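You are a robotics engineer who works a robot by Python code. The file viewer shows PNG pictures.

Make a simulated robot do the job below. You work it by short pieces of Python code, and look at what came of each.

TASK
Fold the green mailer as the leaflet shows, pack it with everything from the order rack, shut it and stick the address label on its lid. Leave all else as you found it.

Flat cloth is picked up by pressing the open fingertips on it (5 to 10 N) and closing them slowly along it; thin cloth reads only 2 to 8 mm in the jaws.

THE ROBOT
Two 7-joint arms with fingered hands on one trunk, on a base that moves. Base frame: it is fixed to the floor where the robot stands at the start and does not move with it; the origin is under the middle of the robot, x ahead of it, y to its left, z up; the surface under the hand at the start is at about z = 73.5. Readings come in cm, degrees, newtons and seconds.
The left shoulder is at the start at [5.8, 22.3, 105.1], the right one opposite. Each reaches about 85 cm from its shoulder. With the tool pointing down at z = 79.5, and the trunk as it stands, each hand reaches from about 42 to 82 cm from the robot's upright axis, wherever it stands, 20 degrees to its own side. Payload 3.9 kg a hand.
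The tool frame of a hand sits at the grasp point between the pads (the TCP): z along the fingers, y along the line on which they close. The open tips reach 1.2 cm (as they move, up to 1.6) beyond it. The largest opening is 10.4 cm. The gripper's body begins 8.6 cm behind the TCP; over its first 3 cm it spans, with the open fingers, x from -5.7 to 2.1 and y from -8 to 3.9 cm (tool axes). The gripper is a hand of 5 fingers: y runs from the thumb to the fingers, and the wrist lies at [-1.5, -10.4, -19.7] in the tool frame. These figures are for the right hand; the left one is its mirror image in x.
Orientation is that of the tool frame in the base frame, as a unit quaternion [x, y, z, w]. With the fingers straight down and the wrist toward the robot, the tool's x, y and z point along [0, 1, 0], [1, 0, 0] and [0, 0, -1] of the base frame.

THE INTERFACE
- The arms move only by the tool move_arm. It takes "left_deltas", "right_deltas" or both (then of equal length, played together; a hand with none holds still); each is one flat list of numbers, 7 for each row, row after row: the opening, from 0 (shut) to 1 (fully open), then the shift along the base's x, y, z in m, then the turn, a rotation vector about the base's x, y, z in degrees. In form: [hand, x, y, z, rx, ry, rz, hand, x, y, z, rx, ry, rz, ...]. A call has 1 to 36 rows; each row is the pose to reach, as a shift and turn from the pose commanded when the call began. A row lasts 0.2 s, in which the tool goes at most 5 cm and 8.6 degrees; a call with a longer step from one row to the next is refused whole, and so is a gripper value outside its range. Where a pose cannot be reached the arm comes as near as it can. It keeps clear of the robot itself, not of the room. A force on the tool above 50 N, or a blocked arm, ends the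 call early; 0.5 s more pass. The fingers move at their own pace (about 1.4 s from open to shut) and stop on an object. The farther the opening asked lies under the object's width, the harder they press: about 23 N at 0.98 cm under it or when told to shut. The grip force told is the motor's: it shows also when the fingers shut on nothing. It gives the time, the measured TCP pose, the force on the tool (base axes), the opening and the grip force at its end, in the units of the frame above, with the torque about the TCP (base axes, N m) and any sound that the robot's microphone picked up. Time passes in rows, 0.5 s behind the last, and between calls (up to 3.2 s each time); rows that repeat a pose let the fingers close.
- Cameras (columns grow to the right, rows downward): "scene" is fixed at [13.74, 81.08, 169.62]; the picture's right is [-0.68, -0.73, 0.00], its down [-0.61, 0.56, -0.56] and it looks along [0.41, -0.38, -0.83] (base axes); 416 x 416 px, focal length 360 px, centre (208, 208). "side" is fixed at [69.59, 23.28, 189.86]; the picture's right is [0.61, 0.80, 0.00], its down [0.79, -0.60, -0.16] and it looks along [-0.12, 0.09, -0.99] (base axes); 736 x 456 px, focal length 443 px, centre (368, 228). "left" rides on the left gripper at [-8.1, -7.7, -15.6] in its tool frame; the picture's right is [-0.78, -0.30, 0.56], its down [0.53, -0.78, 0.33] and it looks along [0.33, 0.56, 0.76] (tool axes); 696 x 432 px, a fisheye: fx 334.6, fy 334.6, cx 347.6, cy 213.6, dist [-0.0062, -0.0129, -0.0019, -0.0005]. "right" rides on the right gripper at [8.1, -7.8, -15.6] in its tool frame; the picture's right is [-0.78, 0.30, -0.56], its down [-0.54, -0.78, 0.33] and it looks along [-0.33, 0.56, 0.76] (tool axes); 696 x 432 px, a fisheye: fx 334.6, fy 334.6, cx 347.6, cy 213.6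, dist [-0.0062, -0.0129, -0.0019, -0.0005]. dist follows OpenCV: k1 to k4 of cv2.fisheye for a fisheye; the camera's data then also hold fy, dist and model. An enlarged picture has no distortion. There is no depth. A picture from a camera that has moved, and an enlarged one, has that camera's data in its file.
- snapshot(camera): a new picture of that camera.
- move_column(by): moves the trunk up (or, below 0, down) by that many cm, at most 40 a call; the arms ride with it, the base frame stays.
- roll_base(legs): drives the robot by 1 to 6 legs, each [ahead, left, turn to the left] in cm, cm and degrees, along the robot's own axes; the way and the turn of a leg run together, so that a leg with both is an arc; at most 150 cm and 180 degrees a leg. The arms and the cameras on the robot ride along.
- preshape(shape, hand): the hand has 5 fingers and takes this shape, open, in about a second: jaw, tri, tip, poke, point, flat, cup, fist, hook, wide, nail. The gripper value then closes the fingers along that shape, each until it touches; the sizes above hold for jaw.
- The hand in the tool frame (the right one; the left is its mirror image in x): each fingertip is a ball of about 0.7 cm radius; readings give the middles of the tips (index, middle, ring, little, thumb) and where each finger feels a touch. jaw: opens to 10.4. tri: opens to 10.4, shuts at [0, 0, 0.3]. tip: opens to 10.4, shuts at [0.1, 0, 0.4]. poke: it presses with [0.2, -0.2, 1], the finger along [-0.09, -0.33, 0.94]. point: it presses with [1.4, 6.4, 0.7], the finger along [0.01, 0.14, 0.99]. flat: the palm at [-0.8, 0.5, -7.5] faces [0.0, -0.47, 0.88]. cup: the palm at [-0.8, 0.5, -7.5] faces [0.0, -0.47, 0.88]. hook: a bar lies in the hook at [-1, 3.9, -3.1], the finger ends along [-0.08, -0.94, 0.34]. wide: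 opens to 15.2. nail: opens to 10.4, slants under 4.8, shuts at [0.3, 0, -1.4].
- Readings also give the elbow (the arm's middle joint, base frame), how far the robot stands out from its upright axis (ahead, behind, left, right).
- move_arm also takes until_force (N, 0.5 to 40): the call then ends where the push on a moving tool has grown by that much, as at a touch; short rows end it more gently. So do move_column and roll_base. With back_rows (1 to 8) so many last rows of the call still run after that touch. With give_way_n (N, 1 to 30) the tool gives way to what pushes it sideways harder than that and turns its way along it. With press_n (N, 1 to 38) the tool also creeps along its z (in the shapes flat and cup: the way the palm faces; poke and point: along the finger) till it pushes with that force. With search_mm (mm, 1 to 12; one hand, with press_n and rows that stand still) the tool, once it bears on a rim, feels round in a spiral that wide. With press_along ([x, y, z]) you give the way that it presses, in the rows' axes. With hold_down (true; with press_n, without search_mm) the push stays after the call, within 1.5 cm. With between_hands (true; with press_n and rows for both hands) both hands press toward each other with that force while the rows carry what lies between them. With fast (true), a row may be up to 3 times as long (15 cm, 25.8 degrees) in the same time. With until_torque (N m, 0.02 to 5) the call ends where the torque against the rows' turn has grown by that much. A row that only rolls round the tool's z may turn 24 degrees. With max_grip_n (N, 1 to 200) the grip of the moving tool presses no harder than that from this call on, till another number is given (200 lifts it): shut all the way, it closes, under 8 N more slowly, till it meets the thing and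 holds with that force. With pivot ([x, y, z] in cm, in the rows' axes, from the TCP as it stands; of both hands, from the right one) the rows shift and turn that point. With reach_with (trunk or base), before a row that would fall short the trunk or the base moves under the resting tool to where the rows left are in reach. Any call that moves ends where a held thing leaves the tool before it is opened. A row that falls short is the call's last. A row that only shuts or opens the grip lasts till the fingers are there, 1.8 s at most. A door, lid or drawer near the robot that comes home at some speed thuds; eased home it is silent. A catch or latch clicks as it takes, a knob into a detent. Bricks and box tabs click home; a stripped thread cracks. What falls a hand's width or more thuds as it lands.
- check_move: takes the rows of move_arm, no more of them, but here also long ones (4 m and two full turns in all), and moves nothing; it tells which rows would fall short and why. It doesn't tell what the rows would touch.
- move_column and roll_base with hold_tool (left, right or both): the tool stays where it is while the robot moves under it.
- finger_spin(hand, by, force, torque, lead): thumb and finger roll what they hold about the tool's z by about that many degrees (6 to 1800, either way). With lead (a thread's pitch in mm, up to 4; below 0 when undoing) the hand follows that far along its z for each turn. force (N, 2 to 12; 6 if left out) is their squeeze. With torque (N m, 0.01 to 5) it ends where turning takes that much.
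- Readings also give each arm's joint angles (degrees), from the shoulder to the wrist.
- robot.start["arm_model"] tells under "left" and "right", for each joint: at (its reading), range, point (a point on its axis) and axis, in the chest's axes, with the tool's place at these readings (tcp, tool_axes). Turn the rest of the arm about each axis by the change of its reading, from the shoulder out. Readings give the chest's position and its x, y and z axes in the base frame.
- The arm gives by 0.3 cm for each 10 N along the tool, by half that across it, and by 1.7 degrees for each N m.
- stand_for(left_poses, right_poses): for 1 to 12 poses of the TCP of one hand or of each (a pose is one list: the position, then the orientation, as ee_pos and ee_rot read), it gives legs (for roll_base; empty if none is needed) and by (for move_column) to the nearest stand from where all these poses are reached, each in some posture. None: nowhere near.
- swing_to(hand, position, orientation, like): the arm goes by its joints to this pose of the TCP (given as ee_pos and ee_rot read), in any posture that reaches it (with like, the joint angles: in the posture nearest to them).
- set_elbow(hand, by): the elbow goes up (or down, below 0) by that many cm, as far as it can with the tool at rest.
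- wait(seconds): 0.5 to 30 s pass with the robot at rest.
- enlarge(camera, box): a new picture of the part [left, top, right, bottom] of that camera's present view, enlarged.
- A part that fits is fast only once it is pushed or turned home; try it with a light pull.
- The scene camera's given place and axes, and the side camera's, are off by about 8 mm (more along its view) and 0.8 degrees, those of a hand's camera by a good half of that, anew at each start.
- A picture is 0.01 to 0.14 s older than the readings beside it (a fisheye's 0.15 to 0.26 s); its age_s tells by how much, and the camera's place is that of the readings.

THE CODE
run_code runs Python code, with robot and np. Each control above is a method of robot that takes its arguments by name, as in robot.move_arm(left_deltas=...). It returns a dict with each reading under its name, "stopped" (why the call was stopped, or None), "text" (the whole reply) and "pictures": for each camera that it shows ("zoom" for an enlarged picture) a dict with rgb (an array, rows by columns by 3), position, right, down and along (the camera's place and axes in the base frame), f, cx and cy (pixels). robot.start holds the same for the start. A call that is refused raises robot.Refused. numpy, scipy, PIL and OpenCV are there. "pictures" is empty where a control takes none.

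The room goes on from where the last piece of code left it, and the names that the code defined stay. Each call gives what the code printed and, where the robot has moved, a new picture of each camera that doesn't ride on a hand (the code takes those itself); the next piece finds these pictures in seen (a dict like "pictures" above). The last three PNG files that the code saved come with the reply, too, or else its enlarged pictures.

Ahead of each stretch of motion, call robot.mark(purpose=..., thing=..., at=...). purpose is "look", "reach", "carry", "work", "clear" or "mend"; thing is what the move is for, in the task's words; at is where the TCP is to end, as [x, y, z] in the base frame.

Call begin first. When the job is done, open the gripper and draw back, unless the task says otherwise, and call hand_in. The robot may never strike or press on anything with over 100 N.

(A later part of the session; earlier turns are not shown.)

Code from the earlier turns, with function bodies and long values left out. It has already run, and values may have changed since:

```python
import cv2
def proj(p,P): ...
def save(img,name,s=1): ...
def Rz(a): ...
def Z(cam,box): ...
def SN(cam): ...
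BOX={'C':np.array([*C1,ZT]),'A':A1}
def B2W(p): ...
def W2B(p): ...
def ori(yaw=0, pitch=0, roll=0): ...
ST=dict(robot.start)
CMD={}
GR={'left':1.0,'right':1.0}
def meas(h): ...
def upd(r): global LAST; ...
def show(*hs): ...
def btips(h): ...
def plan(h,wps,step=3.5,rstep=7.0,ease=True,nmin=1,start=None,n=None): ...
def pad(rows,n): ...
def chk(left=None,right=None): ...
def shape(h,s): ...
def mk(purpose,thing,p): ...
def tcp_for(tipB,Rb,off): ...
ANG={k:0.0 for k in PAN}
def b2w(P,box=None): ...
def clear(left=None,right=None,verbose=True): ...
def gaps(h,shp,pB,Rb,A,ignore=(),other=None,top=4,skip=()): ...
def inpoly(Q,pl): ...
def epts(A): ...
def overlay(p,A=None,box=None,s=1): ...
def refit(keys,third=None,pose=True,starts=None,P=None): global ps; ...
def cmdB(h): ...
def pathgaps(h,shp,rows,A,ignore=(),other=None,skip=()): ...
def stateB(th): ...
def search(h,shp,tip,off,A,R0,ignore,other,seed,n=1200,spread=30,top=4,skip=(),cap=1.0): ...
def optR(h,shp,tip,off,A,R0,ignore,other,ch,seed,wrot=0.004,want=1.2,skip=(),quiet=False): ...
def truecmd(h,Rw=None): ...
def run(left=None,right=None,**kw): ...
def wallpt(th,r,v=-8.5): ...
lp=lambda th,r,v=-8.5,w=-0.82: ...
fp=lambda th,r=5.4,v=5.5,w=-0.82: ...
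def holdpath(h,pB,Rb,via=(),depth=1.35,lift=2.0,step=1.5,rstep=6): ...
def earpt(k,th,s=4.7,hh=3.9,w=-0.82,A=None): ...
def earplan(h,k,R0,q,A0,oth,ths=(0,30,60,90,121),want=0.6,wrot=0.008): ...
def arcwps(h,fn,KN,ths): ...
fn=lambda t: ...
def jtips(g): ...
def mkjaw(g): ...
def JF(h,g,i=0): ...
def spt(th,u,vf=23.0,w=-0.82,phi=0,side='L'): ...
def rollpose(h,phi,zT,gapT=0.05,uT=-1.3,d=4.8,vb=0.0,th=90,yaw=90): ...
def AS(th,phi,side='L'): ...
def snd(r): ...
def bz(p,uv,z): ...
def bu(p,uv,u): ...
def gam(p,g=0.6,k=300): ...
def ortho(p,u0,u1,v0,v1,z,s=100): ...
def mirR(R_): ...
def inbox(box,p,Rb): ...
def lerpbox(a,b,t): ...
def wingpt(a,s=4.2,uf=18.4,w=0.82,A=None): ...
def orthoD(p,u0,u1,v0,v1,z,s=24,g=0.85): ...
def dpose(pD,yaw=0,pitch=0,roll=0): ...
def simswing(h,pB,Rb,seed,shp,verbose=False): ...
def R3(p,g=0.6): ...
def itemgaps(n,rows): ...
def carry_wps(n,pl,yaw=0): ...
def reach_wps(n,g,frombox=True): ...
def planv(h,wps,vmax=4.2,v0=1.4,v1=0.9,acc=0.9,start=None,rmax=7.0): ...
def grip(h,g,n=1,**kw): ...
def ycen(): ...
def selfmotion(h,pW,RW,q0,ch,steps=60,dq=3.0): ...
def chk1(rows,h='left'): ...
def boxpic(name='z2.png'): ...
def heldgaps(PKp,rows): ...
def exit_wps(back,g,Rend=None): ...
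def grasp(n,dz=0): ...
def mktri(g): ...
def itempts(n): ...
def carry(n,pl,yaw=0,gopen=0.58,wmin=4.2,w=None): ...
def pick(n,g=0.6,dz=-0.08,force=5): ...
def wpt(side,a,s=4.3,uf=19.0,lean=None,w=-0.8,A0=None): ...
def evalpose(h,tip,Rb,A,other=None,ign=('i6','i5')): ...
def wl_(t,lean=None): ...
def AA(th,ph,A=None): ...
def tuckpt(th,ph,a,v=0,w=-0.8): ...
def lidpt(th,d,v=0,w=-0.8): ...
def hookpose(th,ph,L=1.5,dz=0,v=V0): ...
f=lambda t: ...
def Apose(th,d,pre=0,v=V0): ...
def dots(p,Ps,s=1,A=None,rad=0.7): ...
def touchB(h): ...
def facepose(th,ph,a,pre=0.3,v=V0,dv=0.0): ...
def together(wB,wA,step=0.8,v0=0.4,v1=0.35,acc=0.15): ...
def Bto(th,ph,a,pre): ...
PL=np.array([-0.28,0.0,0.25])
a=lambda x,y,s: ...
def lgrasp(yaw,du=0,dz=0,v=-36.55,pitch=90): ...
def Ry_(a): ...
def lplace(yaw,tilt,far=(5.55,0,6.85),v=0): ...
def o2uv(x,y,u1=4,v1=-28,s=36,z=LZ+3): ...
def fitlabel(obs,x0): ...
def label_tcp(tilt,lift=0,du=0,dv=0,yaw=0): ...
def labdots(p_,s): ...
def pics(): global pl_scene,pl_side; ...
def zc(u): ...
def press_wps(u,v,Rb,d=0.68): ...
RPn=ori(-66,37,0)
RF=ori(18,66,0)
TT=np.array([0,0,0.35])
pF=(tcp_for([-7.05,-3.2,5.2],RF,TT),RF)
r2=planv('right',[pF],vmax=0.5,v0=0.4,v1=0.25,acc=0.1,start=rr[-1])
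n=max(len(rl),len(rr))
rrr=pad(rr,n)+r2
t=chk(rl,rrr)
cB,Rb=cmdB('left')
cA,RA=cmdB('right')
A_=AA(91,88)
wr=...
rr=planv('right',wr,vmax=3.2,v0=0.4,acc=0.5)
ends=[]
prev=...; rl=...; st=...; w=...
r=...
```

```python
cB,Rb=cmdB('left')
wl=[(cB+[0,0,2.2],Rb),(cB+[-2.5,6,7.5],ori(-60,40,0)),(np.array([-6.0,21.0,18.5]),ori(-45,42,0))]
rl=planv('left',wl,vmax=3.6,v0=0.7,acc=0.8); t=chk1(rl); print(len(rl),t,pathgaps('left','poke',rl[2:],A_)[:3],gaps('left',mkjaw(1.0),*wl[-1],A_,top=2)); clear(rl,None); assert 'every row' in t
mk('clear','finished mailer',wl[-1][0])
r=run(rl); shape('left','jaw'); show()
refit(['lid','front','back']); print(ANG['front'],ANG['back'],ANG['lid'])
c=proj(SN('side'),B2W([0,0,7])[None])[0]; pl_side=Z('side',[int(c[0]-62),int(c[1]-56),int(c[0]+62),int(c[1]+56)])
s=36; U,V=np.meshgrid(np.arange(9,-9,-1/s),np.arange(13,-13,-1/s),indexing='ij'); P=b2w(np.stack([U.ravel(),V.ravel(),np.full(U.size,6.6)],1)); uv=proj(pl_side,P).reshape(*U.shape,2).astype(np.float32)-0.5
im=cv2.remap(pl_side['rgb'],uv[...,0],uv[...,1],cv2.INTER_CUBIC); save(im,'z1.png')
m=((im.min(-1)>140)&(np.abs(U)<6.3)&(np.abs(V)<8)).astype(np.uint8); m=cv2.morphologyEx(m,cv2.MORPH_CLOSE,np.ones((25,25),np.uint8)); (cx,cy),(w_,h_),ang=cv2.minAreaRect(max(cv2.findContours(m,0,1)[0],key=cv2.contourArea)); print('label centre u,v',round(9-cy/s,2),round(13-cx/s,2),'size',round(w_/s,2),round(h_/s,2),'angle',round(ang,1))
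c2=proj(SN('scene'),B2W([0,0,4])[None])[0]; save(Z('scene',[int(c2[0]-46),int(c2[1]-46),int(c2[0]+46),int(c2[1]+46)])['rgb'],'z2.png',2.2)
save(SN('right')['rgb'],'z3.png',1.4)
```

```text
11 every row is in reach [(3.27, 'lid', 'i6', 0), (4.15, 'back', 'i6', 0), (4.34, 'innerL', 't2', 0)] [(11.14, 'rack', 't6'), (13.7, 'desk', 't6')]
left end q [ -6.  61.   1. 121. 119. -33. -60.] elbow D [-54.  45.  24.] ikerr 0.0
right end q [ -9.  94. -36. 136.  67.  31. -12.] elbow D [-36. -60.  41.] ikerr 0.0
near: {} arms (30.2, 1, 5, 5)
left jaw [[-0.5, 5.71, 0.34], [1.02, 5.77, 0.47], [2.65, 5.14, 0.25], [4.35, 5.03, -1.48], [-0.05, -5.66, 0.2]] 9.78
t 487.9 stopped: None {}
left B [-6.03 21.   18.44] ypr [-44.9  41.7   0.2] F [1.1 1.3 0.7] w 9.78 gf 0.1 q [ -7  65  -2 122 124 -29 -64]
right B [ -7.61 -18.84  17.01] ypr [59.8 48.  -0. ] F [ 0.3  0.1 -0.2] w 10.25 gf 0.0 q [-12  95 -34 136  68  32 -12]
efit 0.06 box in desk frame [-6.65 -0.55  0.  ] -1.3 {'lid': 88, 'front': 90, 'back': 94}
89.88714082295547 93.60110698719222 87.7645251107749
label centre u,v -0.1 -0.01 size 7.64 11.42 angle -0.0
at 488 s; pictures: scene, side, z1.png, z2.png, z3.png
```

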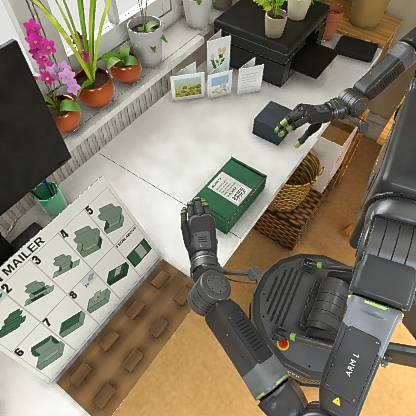

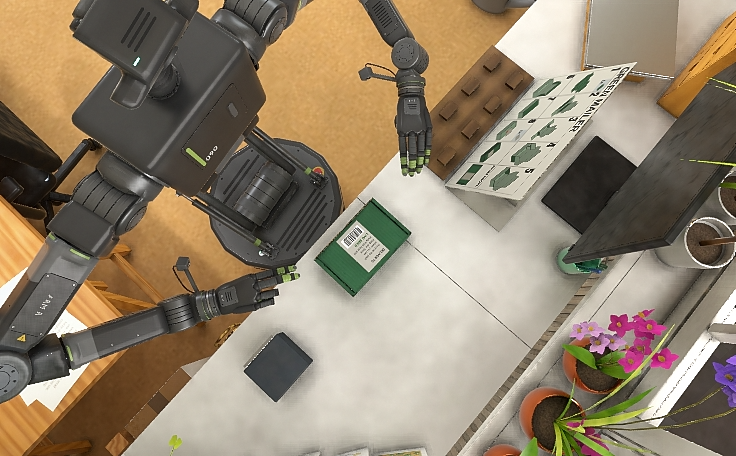

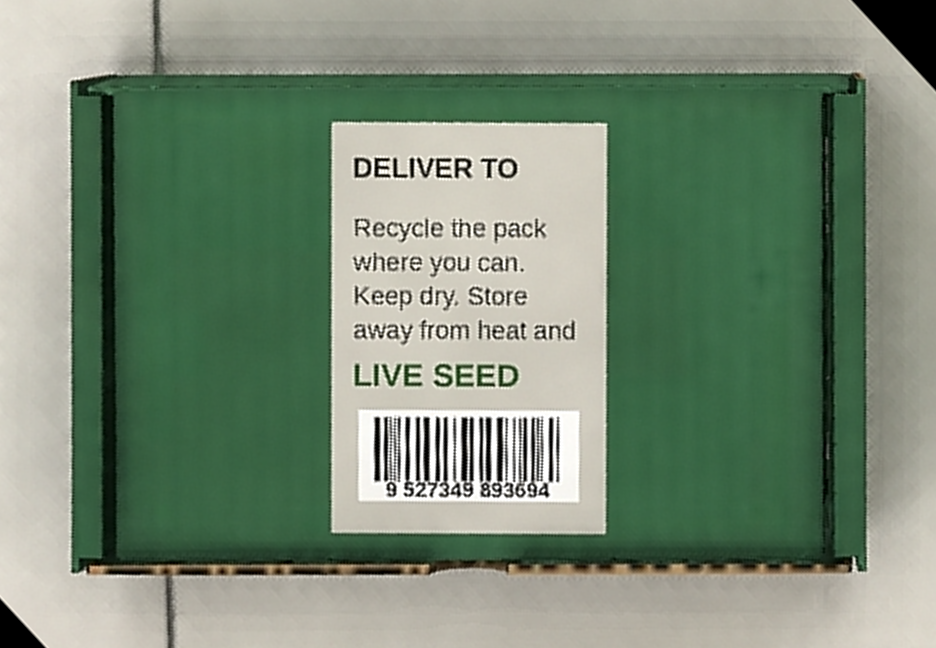

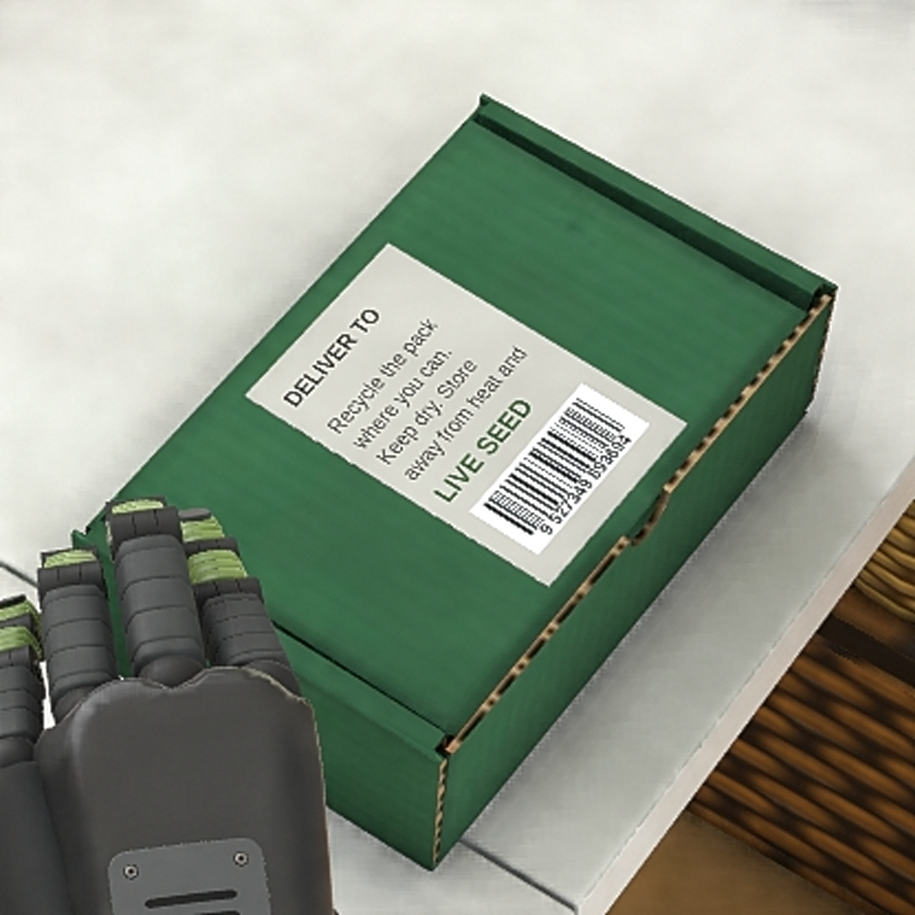

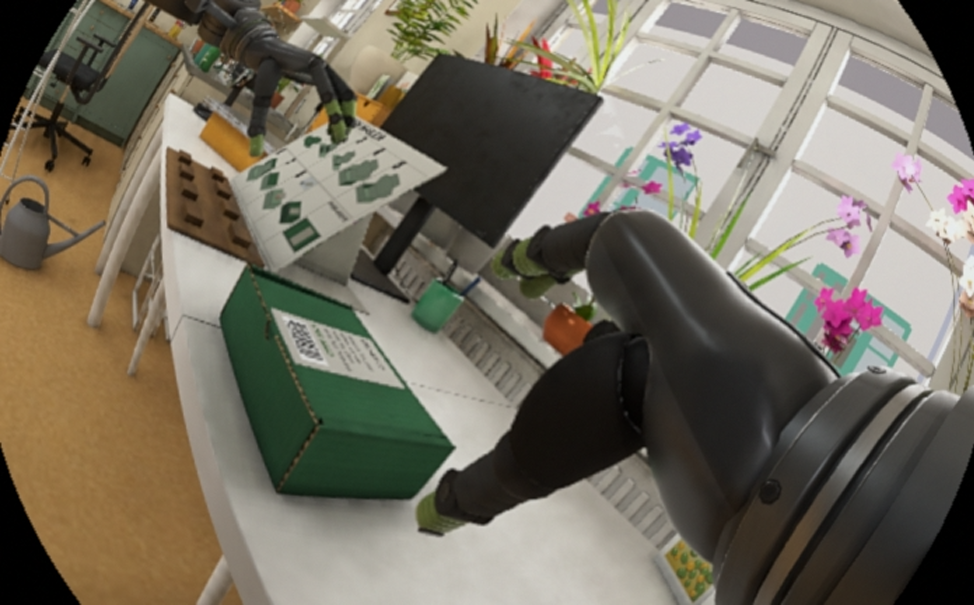

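```python
r=upd(robot.wait(seconds=5)); snd(r)
refit(['lid','front','back']); print(round(ANG['front'],1),round(ANG['back'],1),round(ANG['lid'],1))
for i,cam in enumerate(('side','scene')):
    a0=robot.start['pictures'][cam]['rgb']; a1=SN(cam)['rgb']; save(np.vstack([a0,a1]) if cam=='side' else np.hstack([a0,a1]),'z%d.png'%(i+1),1.2 if cam=='side' else 1.4)
for h,shp in (('left',mkjaw(1.0)),('right',mktri(1.0))): print(h,gaps(h,shp,W2B(meas(h)[0]),Rz(-BOX['A'])@meas(h)[1],ANG,top=2))
pa=SN('left'); save(pa['rgb'],'z3.png',1.3)
```

```text
SOUND []
efit 0.061 box in desk frame [-6.65 -0.55  0.  ] -1.3 {'lid': 88, 'front': 90, 'back': 94}
89.9 93.6 87.7
left [(11.09, 'rack', 't6'), (13.66, 'desk', 't6')]
right [(11.74, 'label', 't4'), (11.79, 'desk', 't6')]
at 495 s; pictures: scene, side, z1.png, z2.png, z3.png
```

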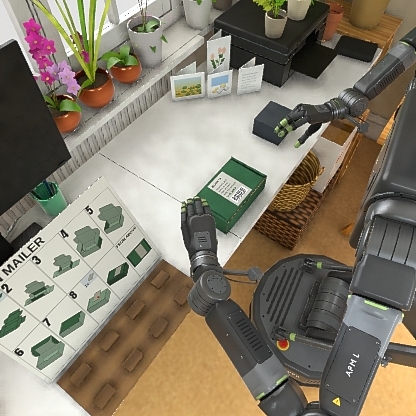

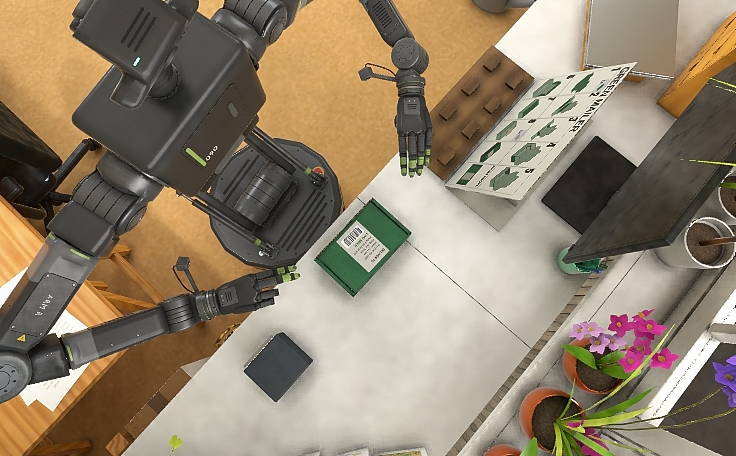

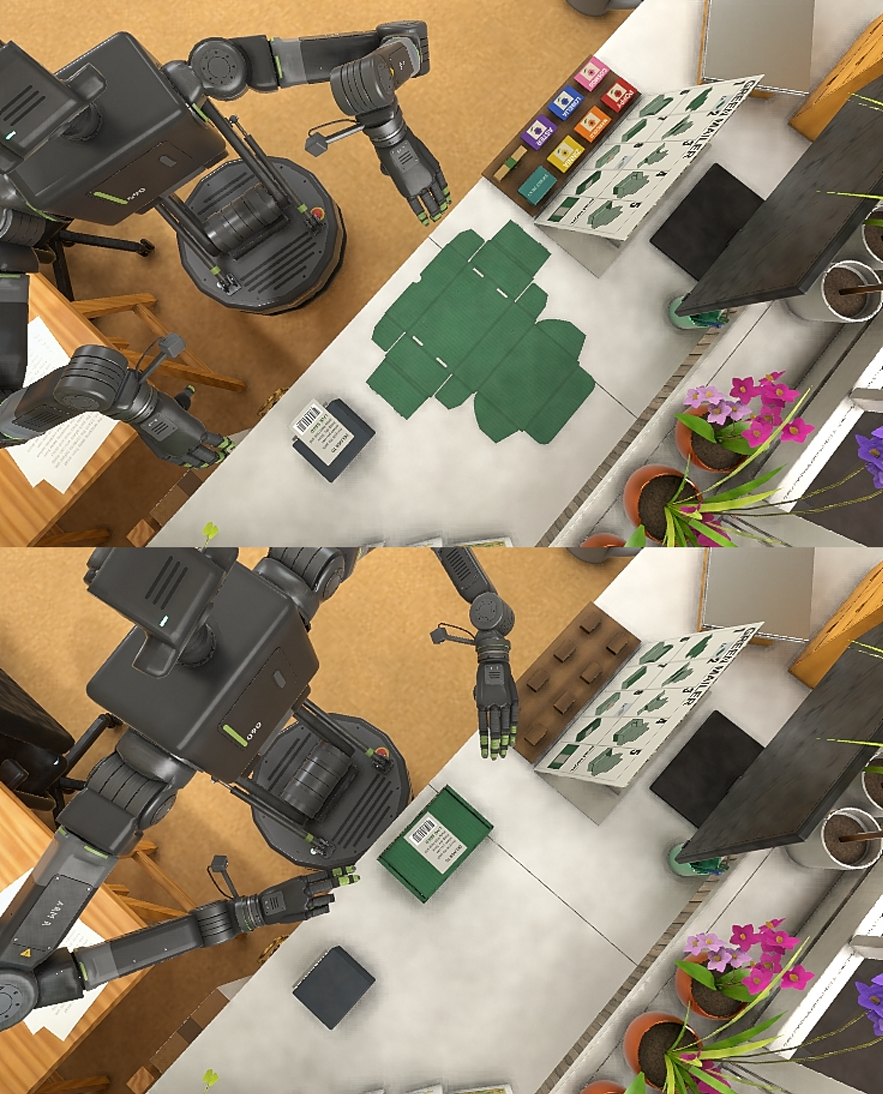

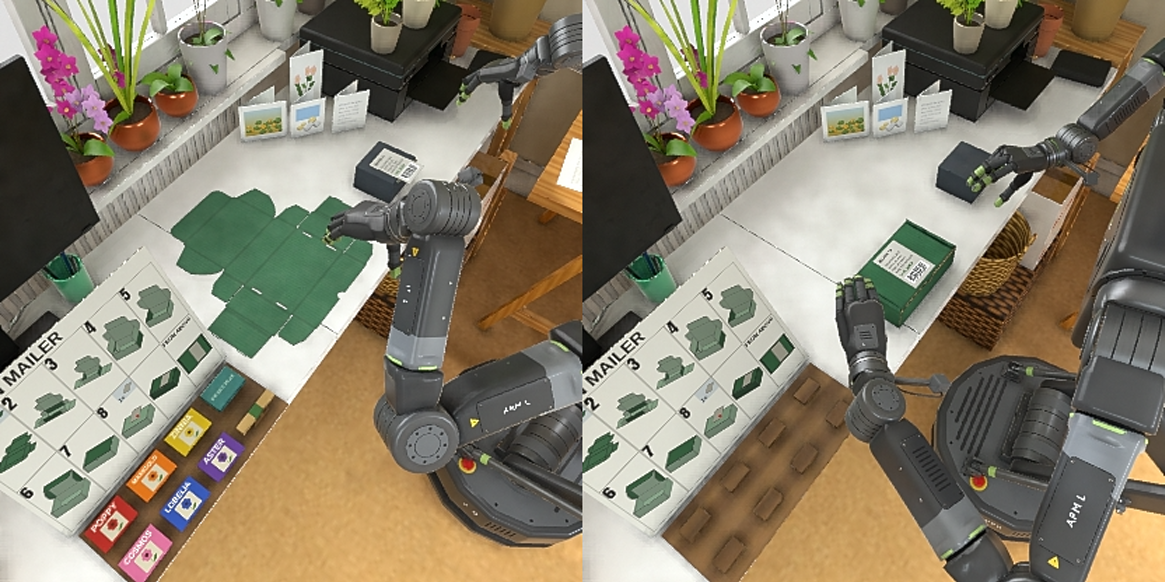

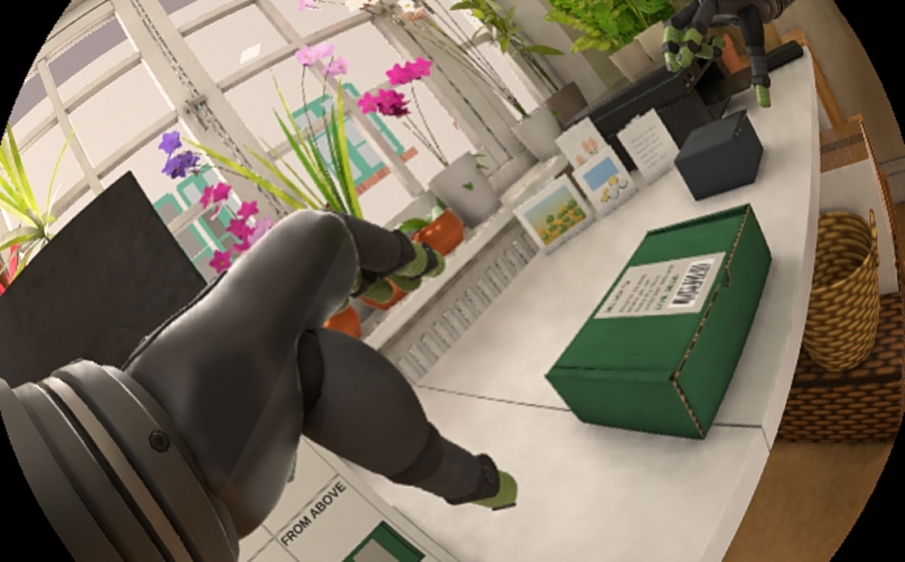

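Request:
hand_in()

```text
Handed in.
```

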